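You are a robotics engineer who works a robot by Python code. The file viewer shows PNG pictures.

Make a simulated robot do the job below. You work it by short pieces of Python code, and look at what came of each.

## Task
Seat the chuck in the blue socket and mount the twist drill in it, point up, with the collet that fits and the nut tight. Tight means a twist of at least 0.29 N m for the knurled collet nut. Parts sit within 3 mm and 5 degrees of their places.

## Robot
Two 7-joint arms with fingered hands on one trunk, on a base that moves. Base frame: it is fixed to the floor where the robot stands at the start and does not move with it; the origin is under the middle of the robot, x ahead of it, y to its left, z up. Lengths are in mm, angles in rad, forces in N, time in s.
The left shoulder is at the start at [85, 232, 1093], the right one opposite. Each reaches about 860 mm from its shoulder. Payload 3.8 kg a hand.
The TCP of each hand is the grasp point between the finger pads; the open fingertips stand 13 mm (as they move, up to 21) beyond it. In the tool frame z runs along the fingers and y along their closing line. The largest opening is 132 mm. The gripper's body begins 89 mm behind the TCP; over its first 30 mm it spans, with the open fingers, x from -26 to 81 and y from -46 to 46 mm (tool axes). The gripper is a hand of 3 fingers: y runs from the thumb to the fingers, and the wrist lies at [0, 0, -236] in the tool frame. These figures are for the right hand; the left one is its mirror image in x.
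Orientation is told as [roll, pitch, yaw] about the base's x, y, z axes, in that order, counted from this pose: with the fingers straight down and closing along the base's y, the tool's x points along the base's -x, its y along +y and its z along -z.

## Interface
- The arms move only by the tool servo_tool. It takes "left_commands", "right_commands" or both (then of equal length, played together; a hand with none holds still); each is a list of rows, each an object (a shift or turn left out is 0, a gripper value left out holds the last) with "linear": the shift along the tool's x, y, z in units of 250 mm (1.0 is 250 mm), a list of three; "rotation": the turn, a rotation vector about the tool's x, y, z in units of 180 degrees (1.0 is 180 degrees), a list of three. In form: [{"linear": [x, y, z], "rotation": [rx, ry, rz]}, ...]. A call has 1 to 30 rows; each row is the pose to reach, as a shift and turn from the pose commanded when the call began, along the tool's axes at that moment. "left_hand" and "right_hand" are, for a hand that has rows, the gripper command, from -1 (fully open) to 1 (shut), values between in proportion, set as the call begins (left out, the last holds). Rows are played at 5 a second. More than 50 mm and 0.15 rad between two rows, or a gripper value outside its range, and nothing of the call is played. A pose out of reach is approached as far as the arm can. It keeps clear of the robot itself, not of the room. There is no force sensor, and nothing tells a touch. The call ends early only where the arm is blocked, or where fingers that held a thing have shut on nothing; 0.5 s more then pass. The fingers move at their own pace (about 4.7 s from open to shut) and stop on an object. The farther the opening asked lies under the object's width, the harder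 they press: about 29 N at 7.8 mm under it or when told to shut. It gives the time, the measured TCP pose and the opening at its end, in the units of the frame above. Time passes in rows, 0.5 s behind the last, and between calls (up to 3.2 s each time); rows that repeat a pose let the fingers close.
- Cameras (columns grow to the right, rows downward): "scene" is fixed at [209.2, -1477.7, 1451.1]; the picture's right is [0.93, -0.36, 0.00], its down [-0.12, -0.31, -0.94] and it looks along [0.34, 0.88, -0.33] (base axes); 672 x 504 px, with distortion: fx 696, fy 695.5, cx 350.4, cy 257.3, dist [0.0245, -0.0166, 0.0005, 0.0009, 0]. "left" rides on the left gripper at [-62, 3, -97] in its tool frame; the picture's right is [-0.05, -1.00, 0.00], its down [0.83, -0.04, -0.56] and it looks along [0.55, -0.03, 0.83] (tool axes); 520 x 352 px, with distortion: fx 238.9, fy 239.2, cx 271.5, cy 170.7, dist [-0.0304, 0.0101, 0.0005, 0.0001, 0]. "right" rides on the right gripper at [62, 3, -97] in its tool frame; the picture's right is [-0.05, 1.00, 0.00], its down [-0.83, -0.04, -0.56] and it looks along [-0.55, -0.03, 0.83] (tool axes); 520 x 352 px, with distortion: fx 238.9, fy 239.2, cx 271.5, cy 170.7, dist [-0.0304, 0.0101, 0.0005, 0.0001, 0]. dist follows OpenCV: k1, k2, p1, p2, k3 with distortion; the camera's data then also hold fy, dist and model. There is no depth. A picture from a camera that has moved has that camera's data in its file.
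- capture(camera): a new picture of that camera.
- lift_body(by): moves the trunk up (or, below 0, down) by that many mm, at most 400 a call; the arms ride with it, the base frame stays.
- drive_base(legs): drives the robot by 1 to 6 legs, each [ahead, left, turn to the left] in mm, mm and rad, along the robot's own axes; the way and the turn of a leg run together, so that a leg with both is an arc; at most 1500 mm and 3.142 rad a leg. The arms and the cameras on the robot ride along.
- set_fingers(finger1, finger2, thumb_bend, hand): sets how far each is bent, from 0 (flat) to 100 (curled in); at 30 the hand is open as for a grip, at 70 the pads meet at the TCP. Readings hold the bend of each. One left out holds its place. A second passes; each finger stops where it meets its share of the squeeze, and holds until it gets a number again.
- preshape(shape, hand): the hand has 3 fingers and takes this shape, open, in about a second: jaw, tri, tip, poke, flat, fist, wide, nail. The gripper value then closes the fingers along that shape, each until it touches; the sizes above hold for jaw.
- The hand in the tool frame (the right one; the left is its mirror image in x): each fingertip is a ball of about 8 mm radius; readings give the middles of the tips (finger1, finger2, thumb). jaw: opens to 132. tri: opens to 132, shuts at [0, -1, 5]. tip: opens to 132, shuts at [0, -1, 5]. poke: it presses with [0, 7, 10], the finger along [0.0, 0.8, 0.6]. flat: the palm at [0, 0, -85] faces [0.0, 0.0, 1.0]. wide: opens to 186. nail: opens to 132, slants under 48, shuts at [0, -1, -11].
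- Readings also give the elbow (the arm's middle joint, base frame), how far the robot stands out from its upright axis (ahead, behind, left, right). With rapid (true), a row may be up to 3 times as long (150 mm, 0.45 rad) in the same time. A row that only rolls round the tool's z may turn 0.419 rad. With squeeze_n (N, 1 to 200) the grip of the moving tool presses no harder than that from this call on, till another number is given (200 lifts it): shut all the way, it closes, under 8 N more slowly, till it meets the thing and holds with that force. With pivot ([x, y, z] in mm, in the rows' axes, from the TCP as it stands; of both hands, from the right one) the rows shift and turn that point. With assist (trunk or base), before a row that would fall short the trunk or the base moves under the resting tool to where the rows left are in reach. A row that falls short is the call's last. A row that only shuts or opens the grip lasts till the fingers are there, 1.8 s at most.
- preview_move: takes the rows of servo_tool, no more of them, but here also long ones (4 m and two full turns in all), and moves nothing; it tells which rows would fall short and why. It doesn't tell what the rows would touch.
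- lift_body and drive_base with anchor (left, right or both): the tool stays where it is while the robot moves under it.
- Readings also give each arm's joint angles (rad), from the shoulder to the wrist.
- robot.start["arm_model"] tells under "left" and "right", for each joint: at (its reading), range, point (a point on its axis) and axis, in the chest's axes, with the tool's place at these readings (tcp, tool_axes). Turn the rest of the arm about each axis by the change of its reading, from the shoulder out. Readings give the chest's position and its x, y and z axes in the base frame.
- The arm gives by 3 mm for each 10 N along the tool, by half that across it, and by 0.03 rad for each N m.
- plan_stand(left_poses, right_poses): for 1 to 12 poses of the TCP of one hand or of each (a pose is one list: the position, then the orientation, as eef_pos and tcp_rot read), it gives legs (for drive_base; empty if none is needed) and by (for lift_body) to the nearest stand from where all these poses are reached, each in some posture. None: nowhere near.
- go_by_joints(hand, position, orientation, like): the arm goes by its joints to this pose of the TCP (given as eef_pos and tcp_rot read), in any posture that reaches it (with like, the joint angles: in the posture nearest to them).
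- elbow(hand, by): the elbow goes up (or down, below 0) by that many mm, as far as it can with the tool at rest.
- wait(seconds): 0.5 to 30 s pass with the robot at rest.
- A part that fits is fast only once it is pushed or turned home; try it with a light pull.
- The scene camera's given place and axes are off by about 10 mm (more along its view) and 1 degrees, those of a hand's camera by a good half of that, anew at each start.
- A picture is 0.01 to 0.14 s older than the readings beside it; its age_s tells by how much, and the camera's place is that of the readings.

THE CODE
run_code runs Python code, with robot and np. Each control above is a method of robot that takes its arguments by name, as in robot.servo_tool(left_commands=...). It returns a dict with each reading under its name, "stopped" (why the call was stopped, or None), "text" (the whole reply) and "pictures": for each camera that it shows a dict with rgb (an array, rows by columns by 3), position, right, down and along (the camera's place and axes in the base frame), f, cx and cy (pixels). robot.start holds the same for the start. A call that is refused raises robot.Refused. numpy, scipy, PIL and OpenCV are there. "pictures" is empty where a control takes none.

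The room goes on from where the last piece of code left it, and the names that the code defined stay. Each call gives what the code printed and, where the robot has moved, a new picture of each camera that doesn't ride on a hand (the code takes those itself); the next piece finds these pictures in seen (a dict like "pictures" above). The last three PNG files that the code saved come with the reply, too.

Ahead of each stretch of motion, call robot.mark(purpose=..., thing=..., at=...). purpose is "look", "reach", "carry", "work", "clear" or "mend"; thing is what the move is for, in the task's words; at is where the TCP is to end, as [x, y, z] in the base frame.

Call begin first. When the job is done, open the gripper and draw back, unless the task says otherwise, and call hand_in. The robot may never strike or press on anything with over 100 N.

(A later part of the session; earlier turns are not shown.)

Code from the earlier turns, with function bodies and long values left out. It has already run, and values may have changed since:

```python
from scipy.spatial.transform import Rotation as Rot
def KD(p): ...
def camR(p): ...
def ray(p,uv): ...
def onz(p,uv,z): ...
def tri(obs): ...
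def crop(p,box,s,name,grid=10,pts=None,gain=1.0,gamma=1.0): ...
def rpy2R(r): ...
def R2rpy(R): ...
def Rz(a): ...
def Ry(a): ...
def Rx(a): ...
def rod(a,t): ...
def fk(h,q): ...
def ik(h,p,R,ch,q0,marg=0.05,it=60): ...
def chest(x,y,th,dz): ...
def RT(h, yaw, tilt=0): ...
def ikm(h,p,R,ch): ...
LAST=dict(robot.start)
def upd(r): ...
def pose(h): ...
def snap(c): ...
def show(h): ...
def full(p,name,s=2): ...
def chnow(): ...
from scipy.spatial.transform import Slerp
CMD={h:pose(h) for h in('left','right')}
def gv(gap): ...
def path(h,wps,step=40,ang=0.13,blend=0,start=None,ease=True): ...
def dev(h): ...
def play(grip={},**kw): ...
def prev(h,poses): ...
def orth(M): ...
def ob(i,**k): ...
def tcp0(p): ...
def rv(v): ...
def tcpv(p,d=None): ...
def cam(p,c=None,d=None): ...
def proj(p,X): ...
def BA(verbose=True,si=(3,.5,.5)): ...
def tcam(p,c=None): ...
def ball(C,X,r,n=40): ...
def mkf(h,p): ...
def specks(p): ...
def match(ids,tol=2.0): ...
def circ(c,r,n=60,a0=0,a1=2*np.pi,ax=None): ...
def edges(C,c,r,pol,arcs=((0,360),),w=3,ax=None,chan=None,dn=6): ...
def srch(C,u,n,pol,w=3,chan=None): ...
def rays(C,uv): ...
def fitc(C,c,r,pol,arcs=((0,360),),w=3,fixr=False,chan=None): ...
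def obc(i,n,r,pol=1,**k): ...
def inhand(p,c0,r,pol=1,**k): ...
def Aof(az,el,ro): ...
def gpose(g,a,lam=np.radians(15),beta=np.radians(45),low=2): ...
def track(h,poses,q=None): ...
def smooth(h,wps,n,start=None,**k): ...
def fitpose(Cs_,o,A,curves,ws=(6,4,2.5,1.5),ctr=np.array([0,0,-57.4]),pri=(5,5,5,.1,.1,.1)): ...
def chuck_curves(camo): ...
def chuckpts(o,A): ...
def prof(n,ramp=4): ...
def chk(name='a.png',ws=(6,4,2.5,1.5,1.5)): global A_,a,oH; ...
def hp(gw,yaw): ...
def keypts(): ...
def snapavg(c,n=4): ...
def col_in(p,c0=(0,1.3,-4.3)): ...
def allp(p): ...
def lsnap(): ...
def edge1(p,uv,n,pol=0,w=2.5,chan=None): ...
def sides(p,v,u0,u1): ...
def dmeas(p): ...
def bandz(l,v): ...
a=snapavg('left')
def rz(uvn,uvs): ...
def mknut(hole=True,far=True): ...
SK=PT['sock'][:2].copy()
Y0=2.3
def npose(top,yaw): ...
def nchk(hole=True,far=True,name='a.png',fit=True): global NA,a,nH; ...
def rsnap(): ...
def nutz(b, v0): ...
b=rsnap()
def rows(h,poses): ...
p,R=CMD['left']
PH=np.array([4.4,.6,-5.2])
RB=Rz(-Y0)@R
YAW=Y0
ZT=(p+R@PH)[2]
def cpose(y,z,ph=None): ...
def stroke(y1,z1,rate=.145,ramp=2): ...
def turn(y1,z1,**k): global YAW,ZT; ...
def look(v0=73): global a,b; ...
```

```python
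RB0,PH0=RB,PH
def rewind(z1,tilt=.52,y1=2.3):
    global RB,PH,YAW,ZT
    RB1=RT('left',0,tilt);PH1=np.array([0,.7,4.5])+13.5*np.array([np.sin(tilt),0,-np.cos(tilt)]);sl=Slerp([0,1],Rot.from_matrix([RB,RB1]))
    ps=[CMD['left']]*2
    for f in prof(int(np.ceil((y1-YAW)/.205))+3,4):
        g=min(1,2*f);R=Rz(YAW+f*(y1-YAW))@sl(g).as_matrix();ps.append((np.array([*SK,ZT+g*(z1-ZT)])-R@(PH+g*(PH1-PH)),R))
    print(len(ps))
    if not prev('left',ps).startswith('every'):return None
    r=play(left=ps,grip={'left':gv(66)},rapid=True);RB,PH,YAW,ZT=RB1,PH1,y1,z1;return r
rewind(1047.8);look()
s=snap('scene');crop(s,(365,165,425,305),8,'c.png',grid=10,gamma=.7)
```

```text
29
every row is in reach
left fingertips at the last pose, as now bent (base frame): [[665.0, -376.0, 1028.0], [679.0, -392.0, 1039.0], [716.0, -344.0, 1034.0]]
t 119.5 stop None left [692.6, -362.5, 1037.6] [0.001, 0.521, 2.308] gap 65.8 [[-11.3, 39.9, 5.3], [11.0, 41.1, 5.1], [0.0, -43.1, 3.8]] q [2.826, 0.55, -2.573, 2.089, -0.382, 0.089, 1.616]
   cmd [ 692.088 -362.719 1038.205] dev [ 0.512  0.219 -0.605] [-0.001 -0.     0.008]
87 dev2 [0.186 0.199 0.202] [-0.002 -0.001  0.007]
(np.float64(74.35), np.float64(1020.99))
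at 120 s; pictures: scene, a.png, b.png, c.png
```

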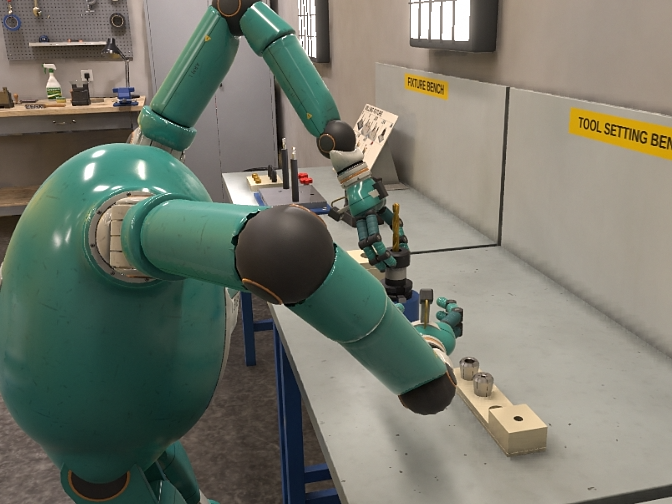

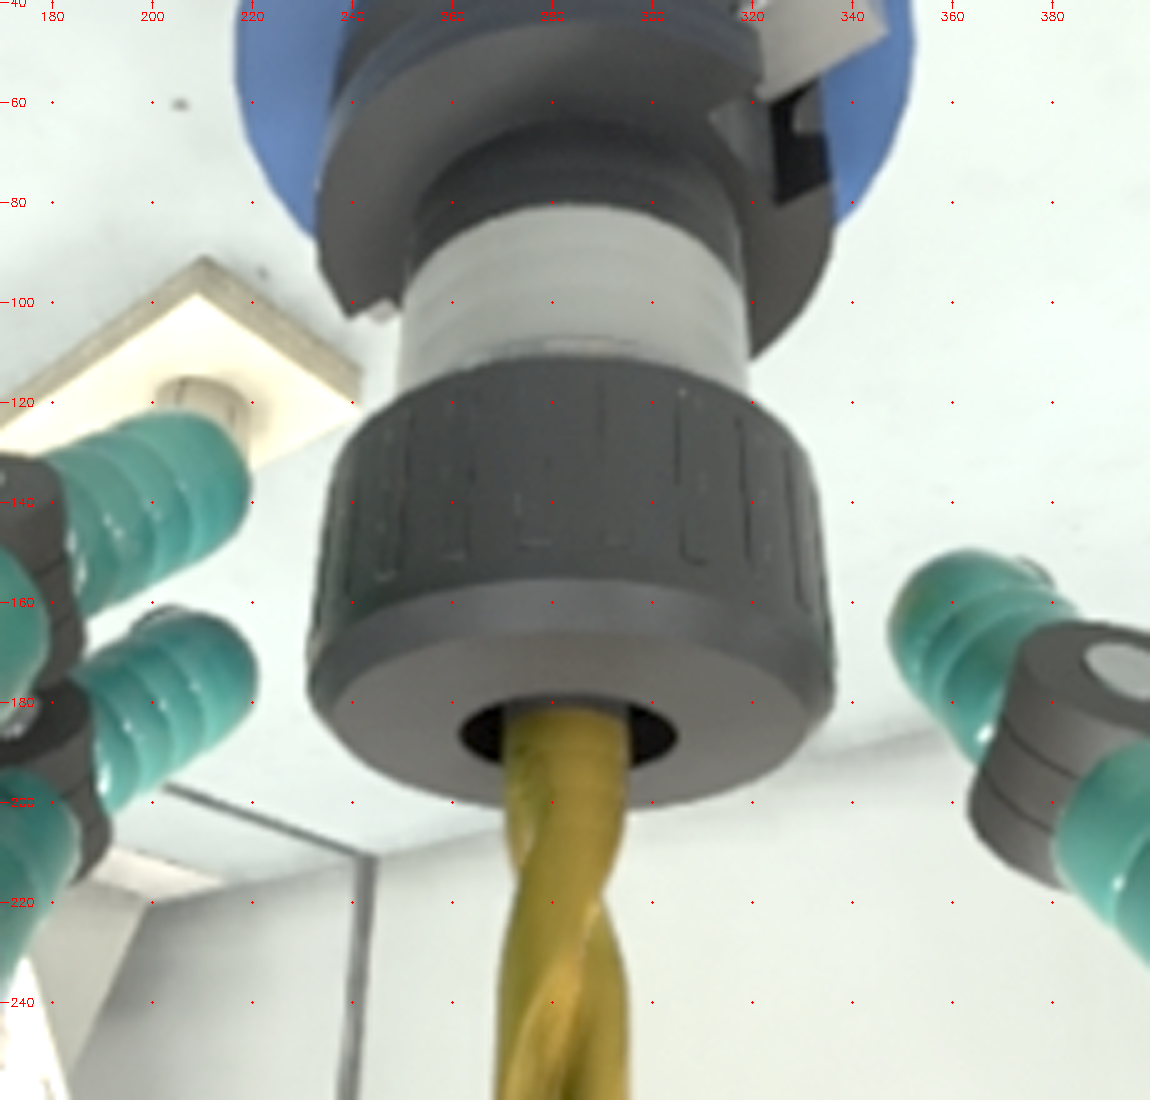

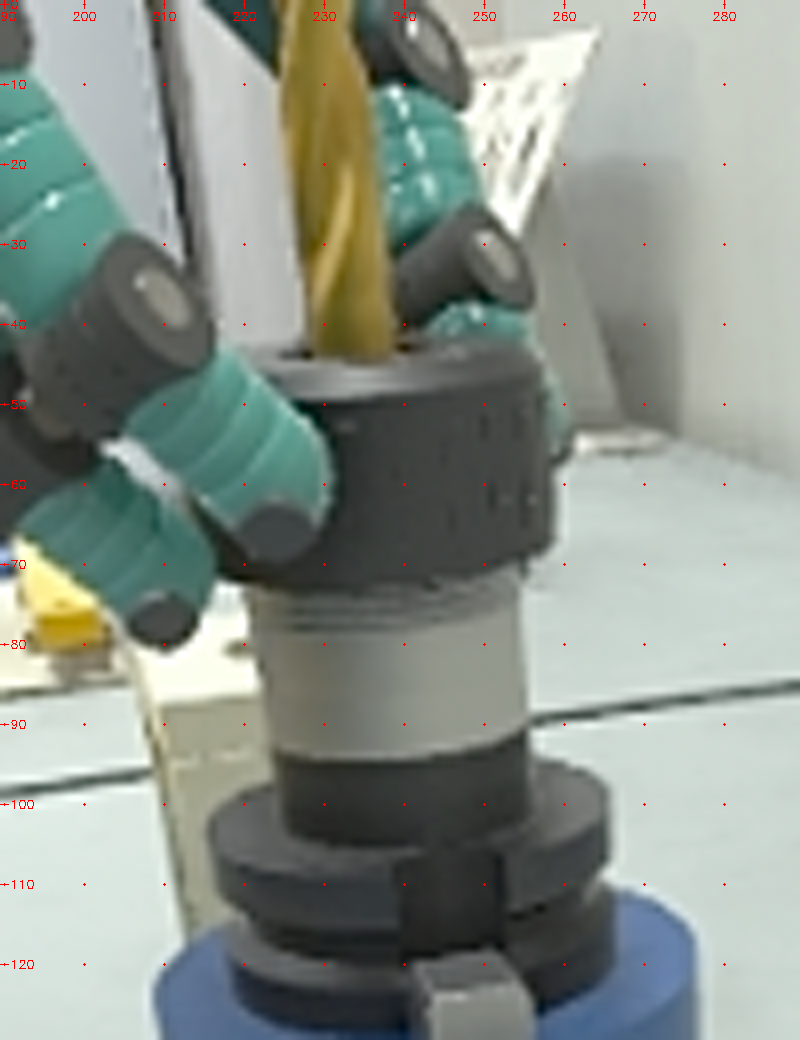

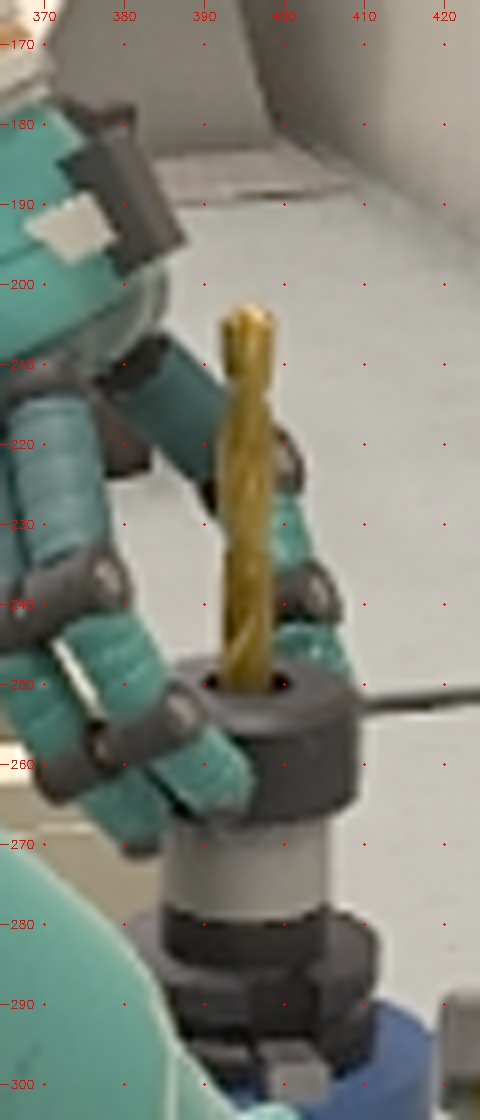

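```python
def ydev():
    p=snap('left');t,R=tcp0(p);d=Rot.from_matrix(R@CMD['left'][1].T).as_rotvec()[2];print('   ydev',round(d,4),'dz',round((t-CMD['left'][0])[2],1));return d
def tighten(ys):
    if not prev('left',stroke(ys[-1],ZT,.2)).startswith('every'):return
    play(left=[CMD['left']],grip={'left':1})
    for y in ys:
        if turn(y,ZT-(YAW-y)*1.5/2/np.pi) is None or LAST['stopped'] or ydev()>.017:return False
    return True
print(tighten([0.7,-0.95,-2.6]));look(75)
```

```text
every row is in reach
left fingertips at the last pose, as now bent (base frame): [[705.0, -404.0, 1027.0], [723.0, -394.0, 1039.0], [670.0, -328.0, 1034.0]]
t 121.2 stop None left [692.3, -363.2, 1037.3] [0.003, 0.52, 2.306] gap 43.6 [[-12.6, 29.7, 4.4], [12.9, 29.4, 5.2], [-0.4, -29.7, 4.5]] q [2.822, 0.552, -2.571, 2.087, -0.384, 0.093, 1.613]
   cmd [ 692.088 -362.719 1038.205] dev [ 0.212 -0.481 -0.905] [-0.002  0.002  0.005]
every row is in reach
left fingertips at the last pose, as now bent (base frame): [[682.0, -336.0, 1027.0], [666.0, -351.0, 1039.0], [713.0, -388.0, 1034.0]]
t 124.3 stop None left [694.4, -364.7, 1037.3] [0.006, 0.52, 0.706] gap 43.8 [[-12.6, 29.7, 4.4], [12.9, 29.4, 5.2], [-0.4, -29.7, 4.5]] q [2.07, 0.77, -1.778, 1.384, -0.574, 1.278, 0.024]
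   cmd [ 695.217 -363.948 1037.823] dev [-0.817 -0.752 -0.523] [0.004 0.003 0.003]
   ydev 0.0032 dz -0.2
every row is in reach
left fingertips at the last pose, as now bent (base frame): [[723.0, -356.0, 1026.0], [710.0, -340.0, 1038.0], [668.0, -383.0, 1033.0]]
t 127.3 stop None left [693.0, -366.2, 1036.5] [0.003, 0.521, -0.947] gap 43.8 [[-12.6, 29.7, 4.4], [12.9, 29.4, 5.2], [-0.4, -29.7, 4.5]] q [2.119, 0.255, -1.765, 0.885, -0.932, 1.916, -1.438]
   cmd [ 693.787 -367.079 1037.429] dev [-0.787  0.879 -0.929] [ 0.002 -0.002  0.002]
   ydev 0.0013 dz -0.5
every row is in reach
left fingertips at the last pose, as now bent (base frame): [[699.0, -396.0, 1026.0], [717.0, -384.0, 1038.0], [677.0, -339.0, 1033.0]]
t 130.1 stop None left [691.5, -365.5, 1036.2] [0.002, 0.521, -2.59] gap 43.8 [[-12.6, 29.7, 4.4], [12.9, 29.4, 5.2], [-0.4, -29.7, 4.5]] q [2.246, 0.515, -1.689, 1.768, -1.511, 1.52, -2.395]
   cmd [ 690.779 -365.406 1037.035] dev [ 0.721 -0.094 -0.835] [-0.001 -0.002  0.009]
   ydev 0.0072 dz -0.7
True
93 dev2 [ 0.78   0.3   -0.663] [-0.001 -0.002  0.007]
(np.float64(74.37), np.float64(1020.93))
at 130 s; pictures: scene, a.png, b.png
```

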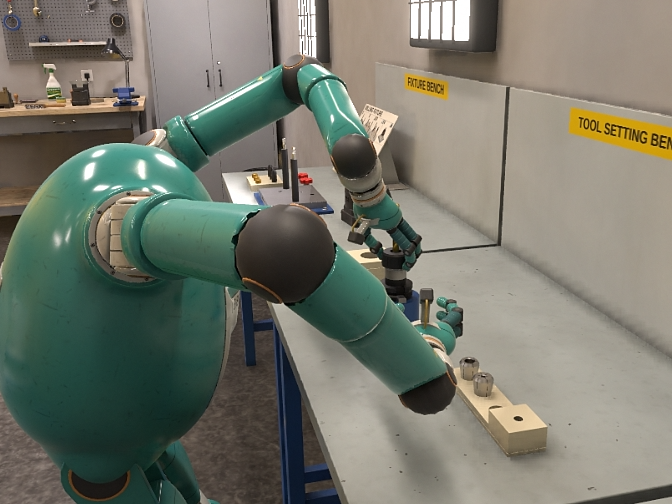

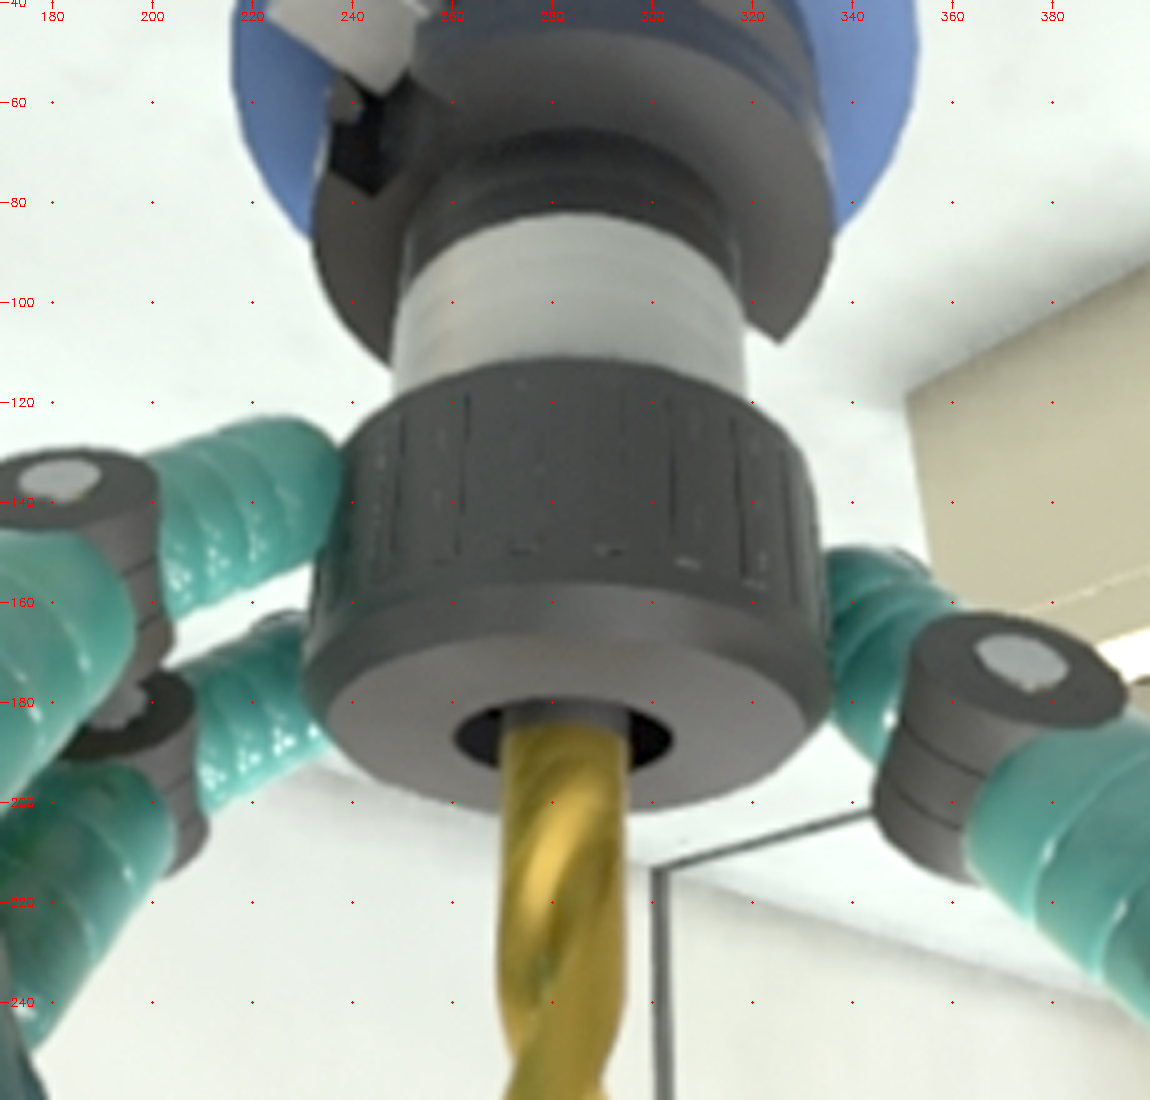

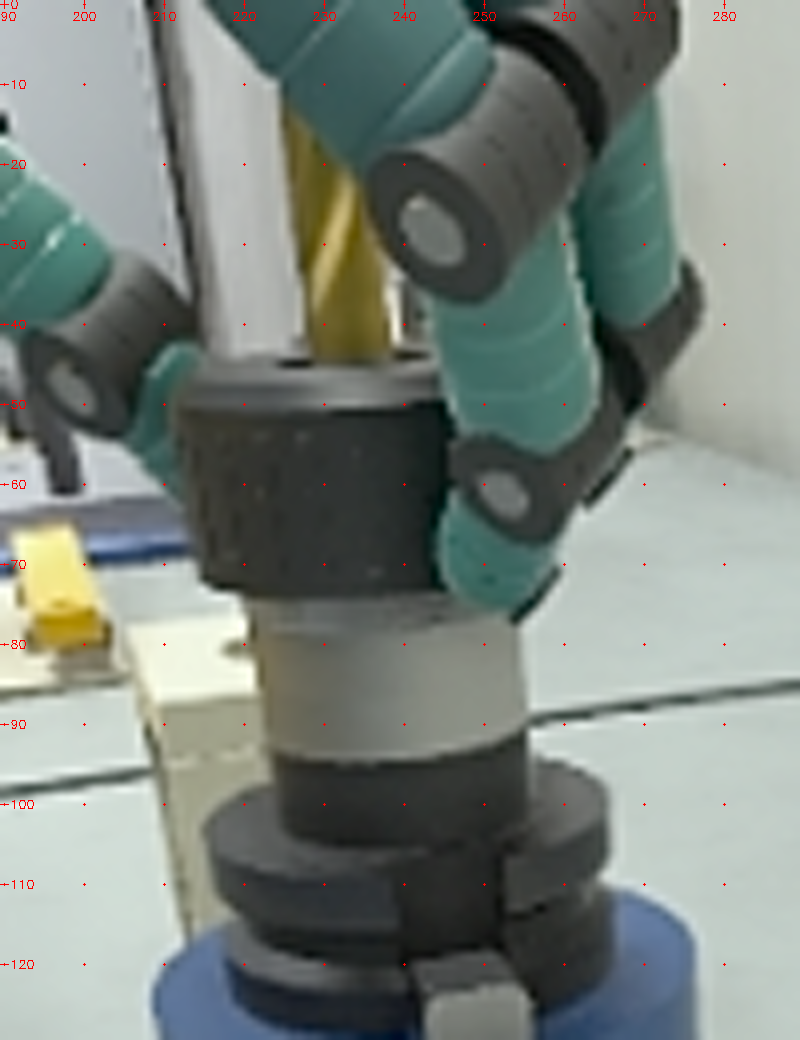

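```python
r=rewind(ZT)
if r and not r['stopped']:
    ydev();a0=snapavg('left');crop(a0,(170,40,400,260),5,'c.png',gamma=.7,gain=1.3,grid=20)
    print(tighten([0.7,-0.95,-2.6]))
look(76)
```

```text
29
every row is in reach
left fingertips at the last pose, as now bent (base frame): [[664.0, -377.0, 1026.0], [679.0, -392.0, 1038.0], [716.0, -345.0, 1033.0]]
t 137.1 stop None left [691.4, -364.6, 1037.0] [0.004, 0.522, 2.308] gap 65.6 [[-12.1, 40.9, 4.8], [11.6, 40.3, 5.3], [0.3, -41.4, 4.1]] q [2.826, 0.557, -2.567, 2.093, -0.471, 0.087, 1.702]
   cmd [ 692.088 -362.719 1037.035] dev [-0.688 -1.881 -0.035] [-0.004  0.001  0.006]
   ydev 0.005 dz 0.5
every row is in reach
left fingertips at the last pose, as now bent (base frame): [[705.0, -405.0, 1026.0], [723.0, -394.0, 1038.0], [670.0, -329.0, 1033.0]]
t 138.8 stop None left [692.8, -363.5, 1037.0] [0.004, 0.524, 2.305] gap 44.0 [[-12.0, 30.8, 5.7], [12.4, 29.2, 4.8], [-0.5, -31.0, 3.9]] q [2.822, 0.56, -2.566, 2.091, -0.469, 0.089, 1.695]
   cmd [ 692.088 -362.719 1037.035] dev [ 0.712 -0.781 -0.035] [-0.005 -0.     0.003]
every row is in reach
left fingertips at the last pose, as now bent (base frame): [[682.0, -336.0, 1026.0], [666.0, -351.0, 1037.0], [714.0, -389.0, 1032.0]]
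t 141.8 stop None left [695.2, -365.2, 1036.8] [-0.002, 0.521, 0.7] gap 43.9 [[-12.0, 30.8, 5.7], [12.4, 29.2, 4.8], [-0.5, -31.0, 3.9]] q [2.032, 0.778, -1.717, 1.391, -0.627, 1.292, 0.051]
   cmd [ 695.217 -363.948 1036.653] dev [-0.017 -1.252  0.147] [-0.002 -0.     0.001]
   ydev 0.0012 dz 0.1
every row is in reach
left fingertips at the last pose, as now bent (base frame): [[723.0, -356.0, 1025.0], [710.0, -340.0, 1037.0], [667.0, -384.0, 1032.0]]
t 144.7 stop None left [693.5, -366.5, 1035.7] [0.0, 0.527, -0.947] gap 43.9 [[-12.0, 30.8, 5.7], [12.4, 29.2, 4.8], [-0.5, -31.0, 3.9]] q [2.093, 0.255, -1.709, 0.874, -0.981, 1.946, -1.424]
   cmd [ 693.787 -367.079 1036.26 ] dev [-0.287  0.579 -0.56 ] [0.006 0.004 0.003]
   ydev 0.0031 dz -0.4
every row is in reach
left fingertips at the last pose, as now bent (base frame): [[699.0, -396.0, 1025.0], [717.0, -384.0, 1037.0], [676.0, -338.0, 1032.0]]
t 147.6 stop None left [691.4, -362.9, 1036.1] [0.004, 0.522, -2.598] gap 43.9 [[-12.0, 30.8, 5.7], [12.4, 29.2, 4.8], [-0.5, -31.0, 3.9]] q [2.253, 0.515, -1.7, 1.772, -1.51, 1.508, -2.4]
   cmd [ 690.779 -365.406 1035.866] dev [0.621 2.506 0.234] [-0.002 -0.004  0.   ]
   ydev -0.0011 dz 0.7
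True
100 dev2 [0.42  1.443 0.702] [-0.001 -0.004 -0.001]
(np.float64(78.7), np.float64(1016.51))
at 148 s; pictures: scene, c.png, a.png, b.png
```

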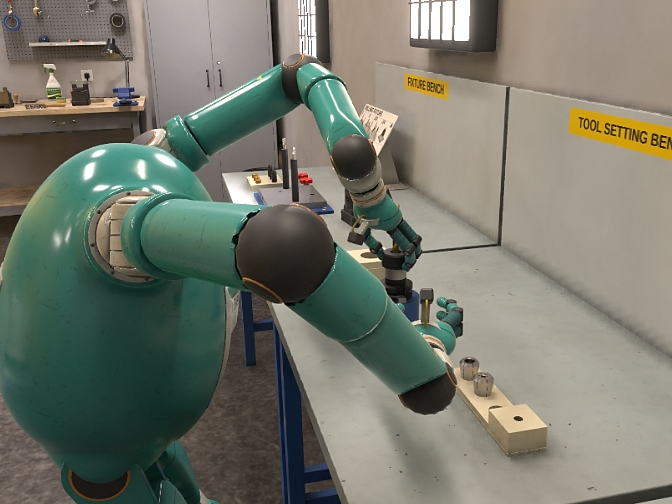

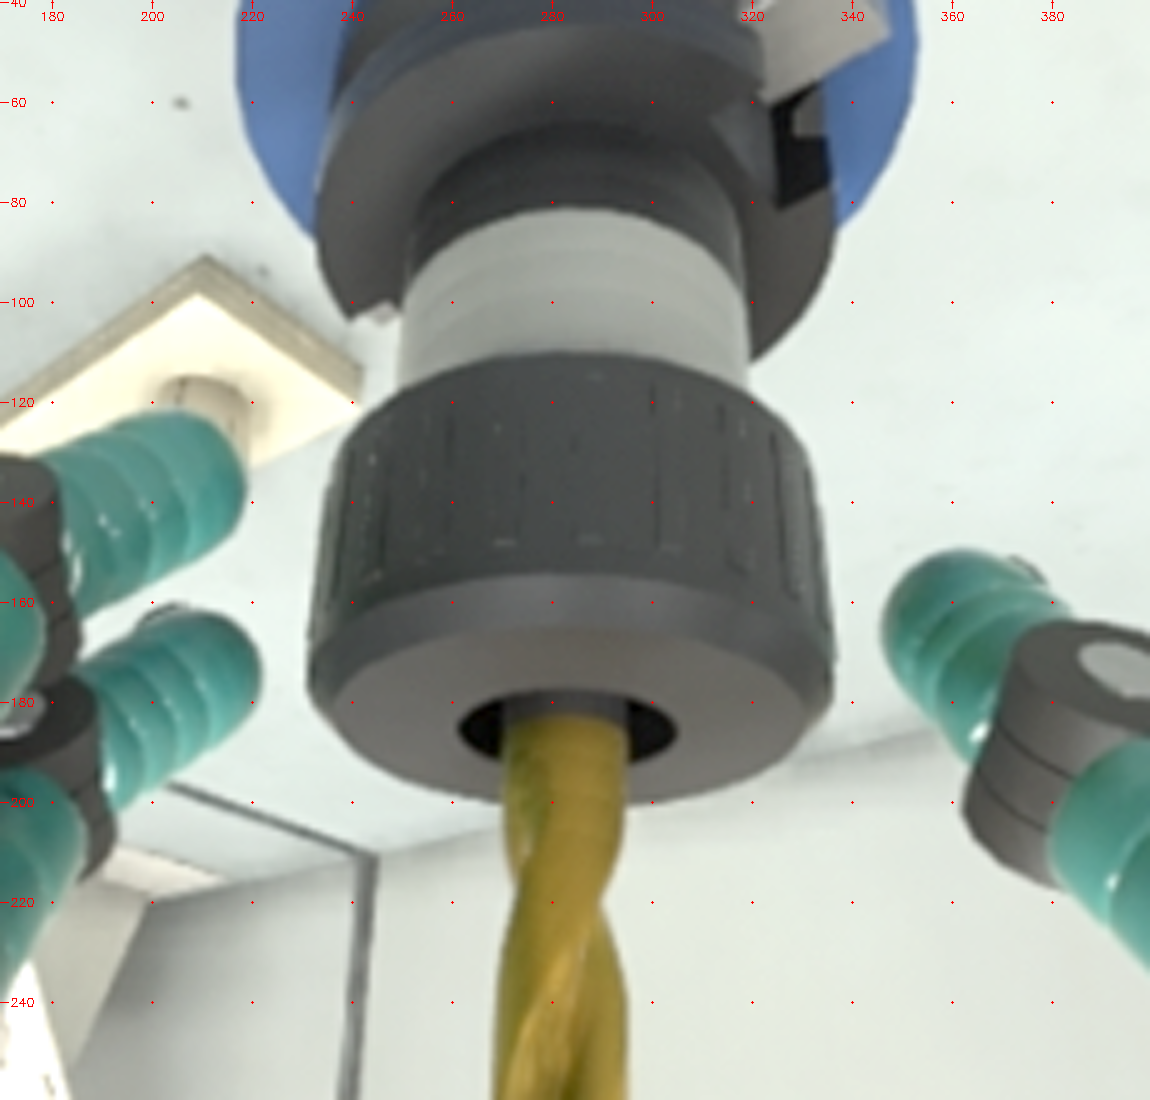

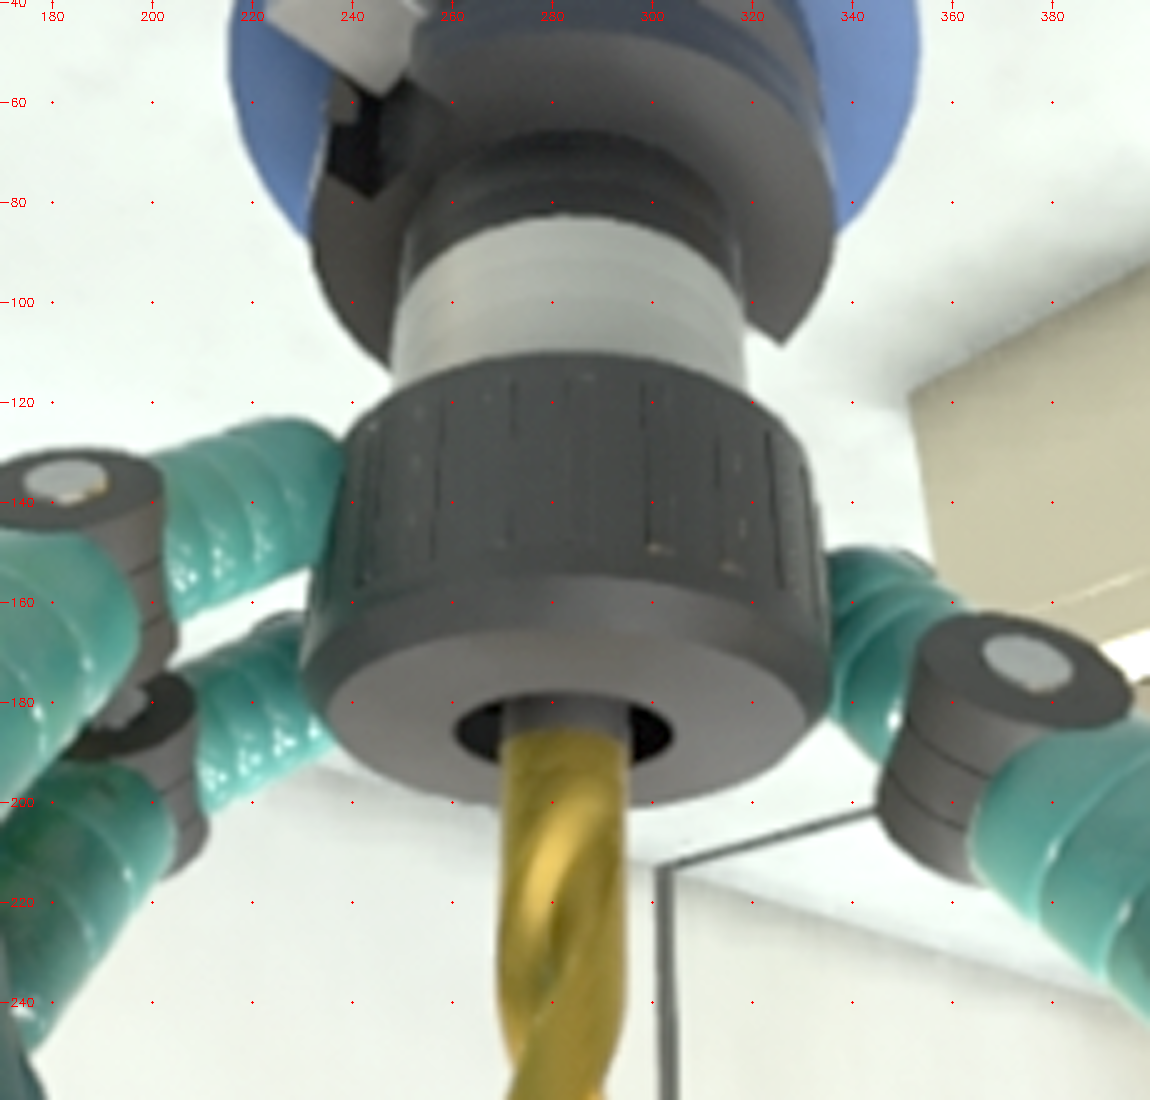

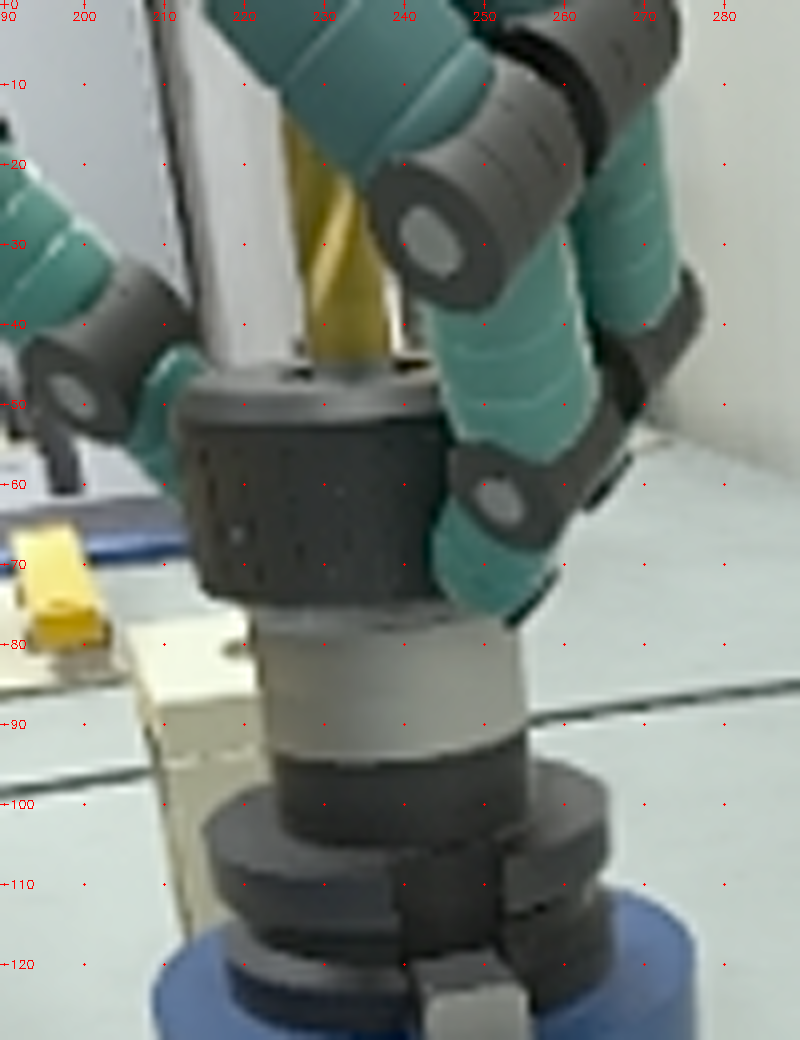

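```python
r=rewind(ZT-.3)
if r and not r['stopped']:
    ydev();a0=snapavg('left');crop(a0,(170,40,400,260),5,'c.png',gamma=.7,gain=1.3,grid=20)
    print(tighten([0.7,-0.95,-2.6]))
look(76)
```

```text
29
every row is in reach
left fingertips at the last pose, as now bent (base frame): [[664.0, -377.0, 1024.0], [679.0, -392.0, 1036.0], [716.0, -344.0, 1031.0]]
t 154.7 stop None left [692.7, -363.4, 1034.2] [-0.001, 0.52, 2.309] gap 65.3 [[-11.6, 40.4, 4.4], [12.7, 41.6, 5.1], [-0.2, -41.2, 4.1]] q [2.82, 0.55, -2.567, 2.091, -0.485, 0.086, 1.717]
   cmd [ 692.088 -362.719 1035.566] dev [ 0.612 -0.681 -1.366] [ 0.001 -0.001  0.009]
   ydev 0.0082 dz -0.5
every row is in reach
left fingertips at the last pose, as now bent (base frame): [[705.0, -405.0, 1024.0], [723.0, -394.0, 1036.0], [670.0, -329.0, 1031.0]]
t 156.1 stop None left [693.2, -363.0, 1034.0] [0.002, 0.518, 2.306] gap 44.6 [[-11.9, 30.4, 5.2], [11.5, 30.1, 4.0], [-0.1, -30.1, 2.7]] q [2.817, 0.553, -2.567, 2.089, -0.487, 0.087, 1.716]
   cmd [ 692.088 -362.719 1035.566] dev [ 1.112 -0.281 -1.566] [0.    0.003 0.005]
every row is in reach
left fingertips at the last pose, as now bent (base frame): [[682.0, -336.0, 1024.0], [666.0, -350.0, 1036.0], [713.0, -388.0, 1032.0]]
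t 159.1 stop None left [696.0, -365.9, 1033.9] [0.005, 0.526, 0.708] gap 44.6 [[-11.9, 30.4, 5.2], [11.5, 30.1, 4.0], [-0.1, -30.1, 2.7]] q [2.019, 0.775, -1.712, 1.386, -0.628, 1.292, 0.054]
   cmd [ 695.217 -363.948 1035.184] dev [ 0.783 -1.952 -1.284] [-0.001  0.007  0.006]
   ydev 0.0059 dz -1.2
every row is in reach
left fingertips at the last pose, as now bent (base frame): [[723.0, -357.0, 1024.0], [710.0, -340.0, 1036.0], [668.0, -384.0, 1031.0]]
t 161.9 stop None left [693.7, -367.1, 1034.6] [0.001, 0.522, -0.944] gap 44.6 [[-11.9, 30.4, 5.2], [11.5, 30.1, 4.0], [-0.1, -30.1, 2.7]] q [2.103, 0.258, -1.726, 0.887, -0.965, 1.932, -1.419]
   cmd [ 693.787 -367.079 1034.79 ] dev [-0.087 -0.021 -0.19 ] [0.002 0.    0.006]
   ydev 0.0059 dz -0.4
every row is in reach
left fingertips at the last pose, as now bent (base frame): [[699.0, -396.0, 1023.0], [717.0, -385.0, 1035.0], [676.0, -340.0, 1031.0]]
t 164.8 stop None left [690.0, -365.0, 1032.1] [0.002, 0.518, -2.595] gap 44.7 [[-11.9, 30.4, 5.2], [11.5, 30.1, 4.0], [-0.1, -30.1, 2.7]] q [2.257, 0.513, -1.7, 1.77, -1.504, 1.51, -2.395]
   cmd [ 690.779 -365.406 1034.396] dev [-0.779  0.406 -2.296] [-0.003  0.001  0.004]
   ydev 0.0048 dz -1.4
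True
107 dev2 [-0.021  0.819 -1.411] [-0.002  0.     0.005]
(np.float64(77.27), np.float64(1017.98))
at 165 s; pictures: scene, c.png, a.png, b.png
```

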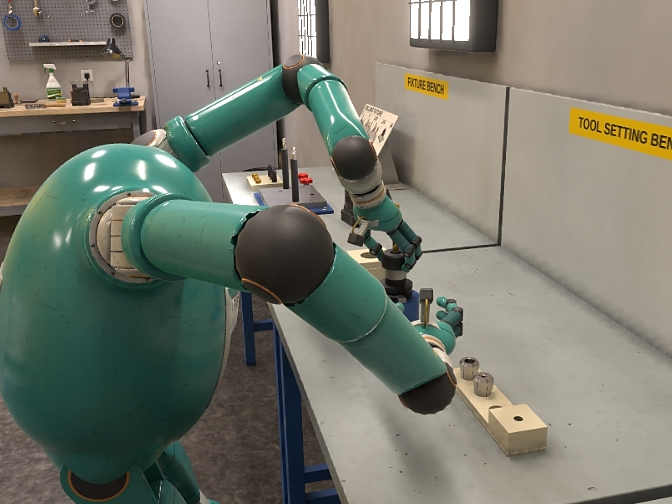

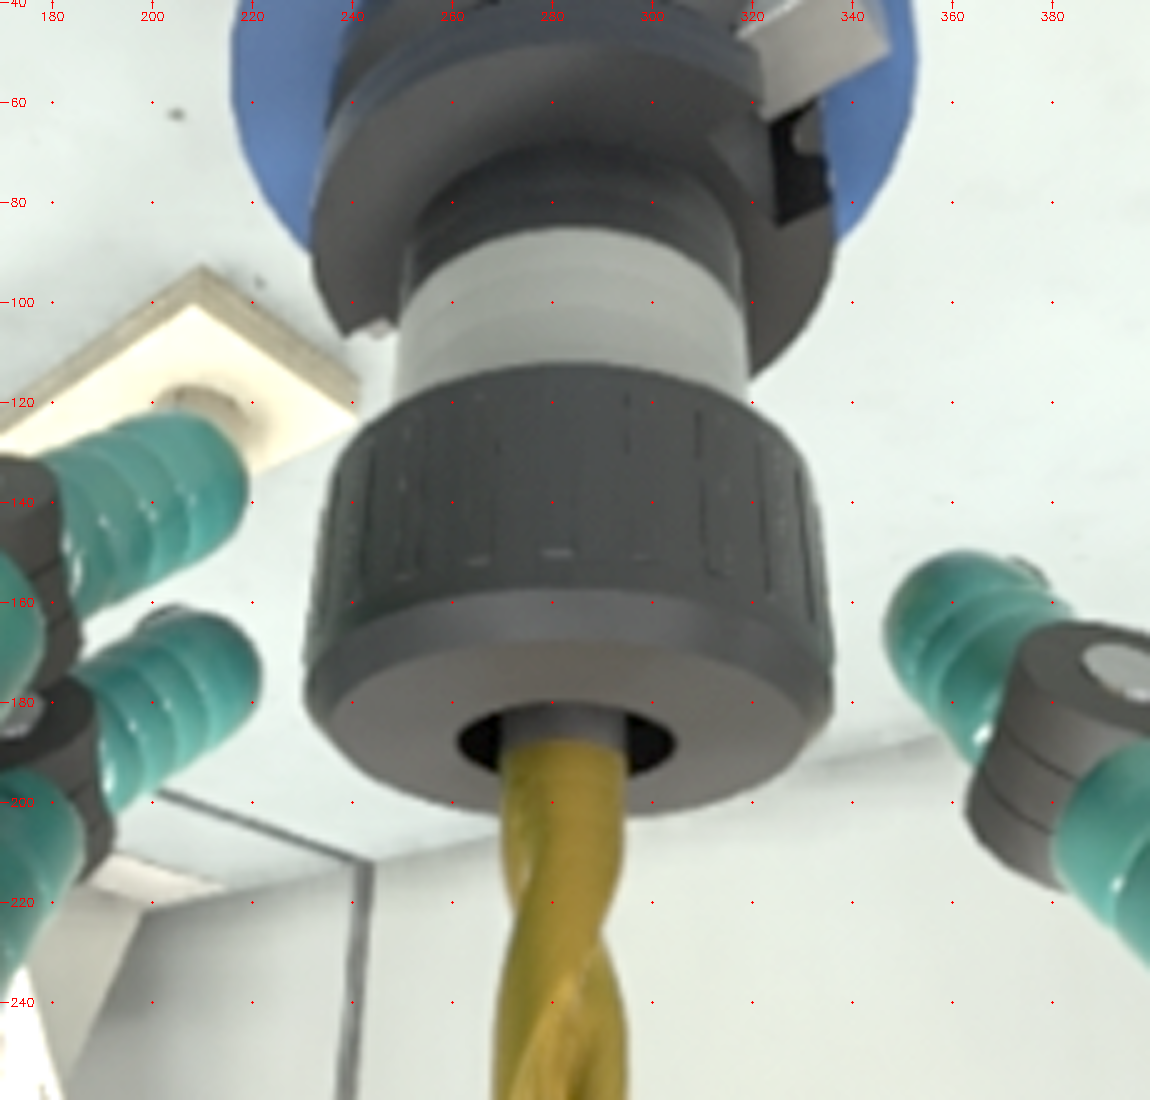

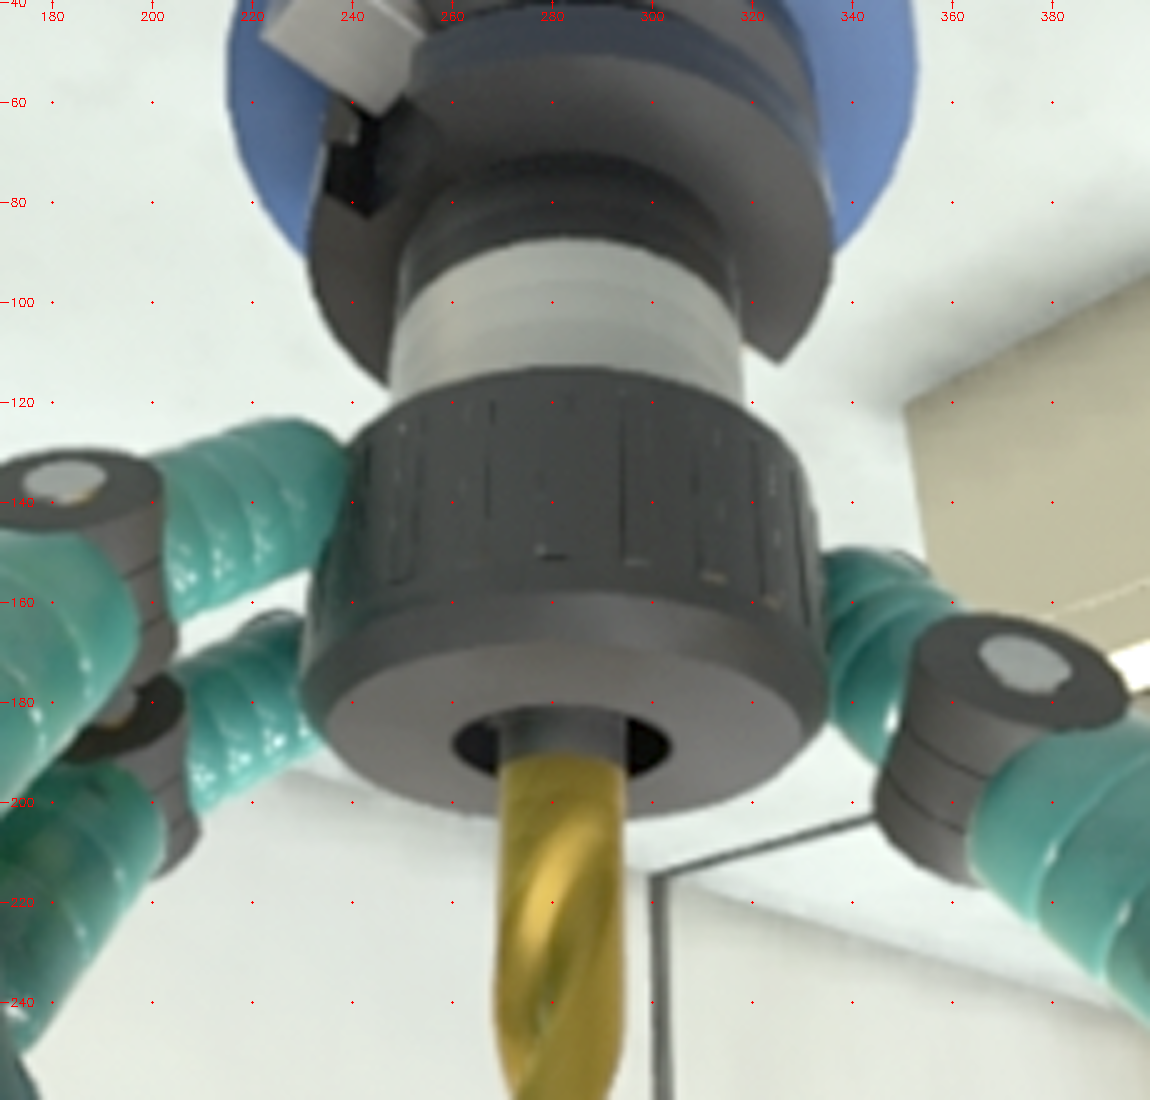

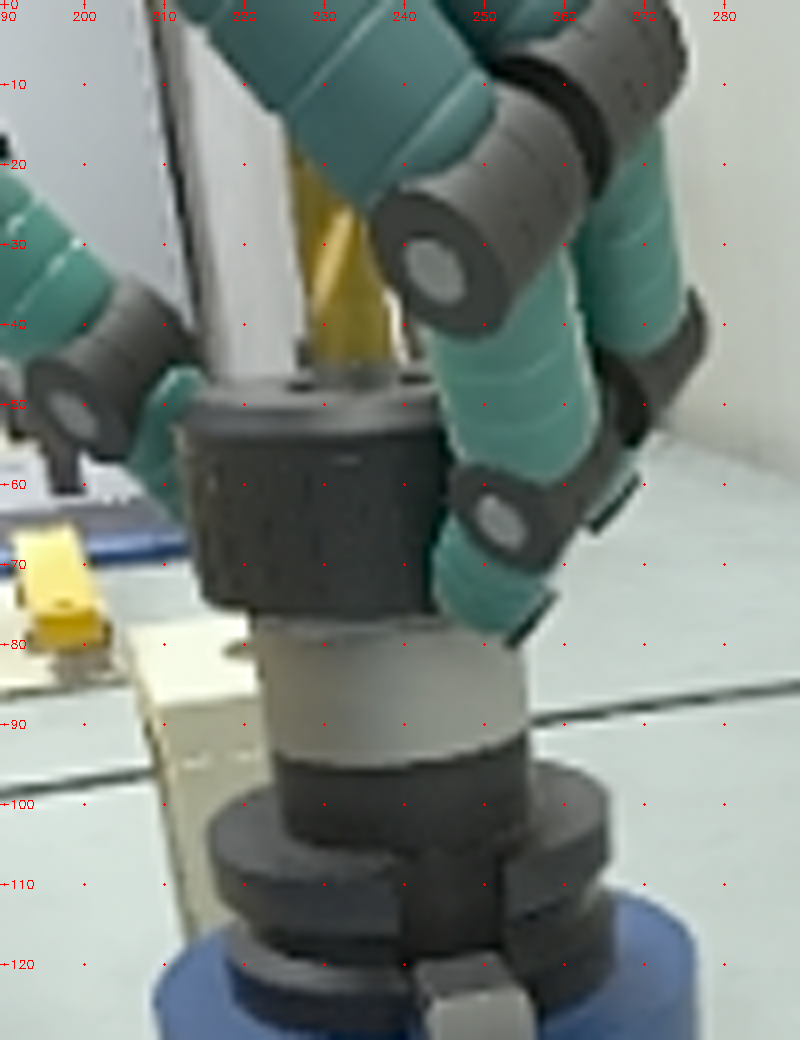

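```python
r=rewind(ZT+.6)
if r and not r['stopped']:
    ydev();a0=snapavg('left');crop(a0,(170,40,400,260),5,'c.png',gamma=.7,gain=1.3,grid=20)
    print(tighten([1.1,-0.1,-1.35,-2.6]))
look(78)
```

```text
29
every row is in reach
left fingertips at the last pose, as now bent (base frame): [[664.0, -377.0, 1024.0], [678.0, -393.0, 1036.0], [715.0, -344.0, 1032.0]]
t 171.9 stop None left [692.4, -362.4, 1035.5] [-0.002, 0.523, 2.3] gap 65.3 [[-11.7, 40.5, 4.4], [11.9, 41.2, 5.3], [-0.1, -42.4, 4.7]] q [2.806, 0.559, -2.555, 2.091, -0.686, 0.089, 1.904]
   cmd [ 692.088 -362.719 1034.996] dev [0.312 0.319 0.504] [-0.001 -0.003  0.001]
   ydev 0.0022 dz 0.5
every row is in reach
left fingertips at the last pose, as now bent (base frame): [[704.0, -404.0, 1024.0], [723.0, -394.0, 1036.0], [670.0, -329.0, 1031.0]]
t 173.5 stop None left [692.8, -362.7, 1035.2] [-0.001, 0.523, 2.301] gap 44.8 [[-12.3, 30.0, 5.3], [11.8, 28.6, 4.8], [-0.6, -30.1, 2.8]] q [2.805, 0.56, -2.553, 2.089, -0.682, 0.093, 1.902]
   cmd [ 692.088 -362.719 1034.996] dev [0.712 0.019 0.204] [-0.002 -0.003  0.001]
every row is in reach
left fingertips at the last pose, as now bent (base frame): [[671.0, -343.0, 1024.0], [663.0, -362.0, 1036.0], [721.0, -379.0, 1031.0]]
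t 175.9 stop None left [694.1, -362.9, 1033.8] [0.005, 0.521, 1.103] gap 44.4 [[-12.3, 30.0, 5.3], [11.8, 28.6, 4.8], [-0.6, -30.1, 2.8]] q [2.091, 0.906, -1.796, 1.625, -0.66, 0.995, 0.45]
   cmd [ 694.694 -363.178 1034.709] dev [-0.594  0.278 -0.909] [0.001 0.004 0.001]
   ydev 0.0003 dz -0.4
every row is in reach
left fingertips at the last pose, as now bent (base frame): [[706.0, -337.0, 1023.0], [685.0, -336.0, 1035.0], [691.0, -396.0, 1031.0]]
t 178.2 stop None left [694.2, -365.3, 1033.6] [0.0, 0.526, -0.09] gap 44.3 [[-12.3, 30.0, 5.3], [11.8, 28.6, 4.8], [-0.6, -30.1, 2.8]] q [1.993, 0.456, -1.628, 0.953, -0.77, 1.792, -0.66]
   cmd [ 695.21  -365.773 1034.423] dev [-1.01   0.473 -0.823] [0.001 0.006 0.01 ]
   ydev 0.0087 dz -0.3
every row is in reach
left fingertips at the last pose, as now bent (base frame): [[724.0, -369.0, 1023.0], [718.0, -349.0, 1035.0], [663.0, -373.0, 1031.0]]
t 180.4 stop None left [693.1, -366.6, 1033.6] [-0.003, 0.524, -1.344] gap 44.3 [[-12.3, 30.0, 5.3], [11.8, 28.6, 4.8], [-0.6, -30.1, 2.8]] q [2.18, 0.26, -1.784, 1.047, -1.035, 1.848, -1.709]
   cmd [ 692.862 -367.188 1034.124] dev [ 0.238  0.588 -0.524] [0.003 0.003 0.007]
   ydev 0.0068 dz -0.2
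every row is in reach
left fingertips at the last pose, as now bent (base frame): [[699.0, -396.0, 1023.0], [717.0, -384.0, 1035.0], [676.0, -340.0, 1031.0]]
t 182.8 stop None left [691.4, -364.0, 1033.3] [0.002, 0.518, -2.6] gap 44.3 [[-12.3, 30.0, 5.3], [11.8, 28.6, 4.8], [-0.6, -30.1, 2.8]] q [2.251, 0.513, -1.702, 1.77, -1.508, 1.506, -2.4]
   cmd [ 690.779 -365.406 1033.826] dev [ 0.621  1.406 -0.526] [-0.003  0.001 -0.001]
   ydev -0.0006 dz -0.0
True
115 dev2 [ 0.868  0.988 -0.008] [-0.002  0.001 -0.001]
(np.float64(77.97), np.float64(1017.26))
at 183 s; pictures: scene, c.png, a.png, b.png
```

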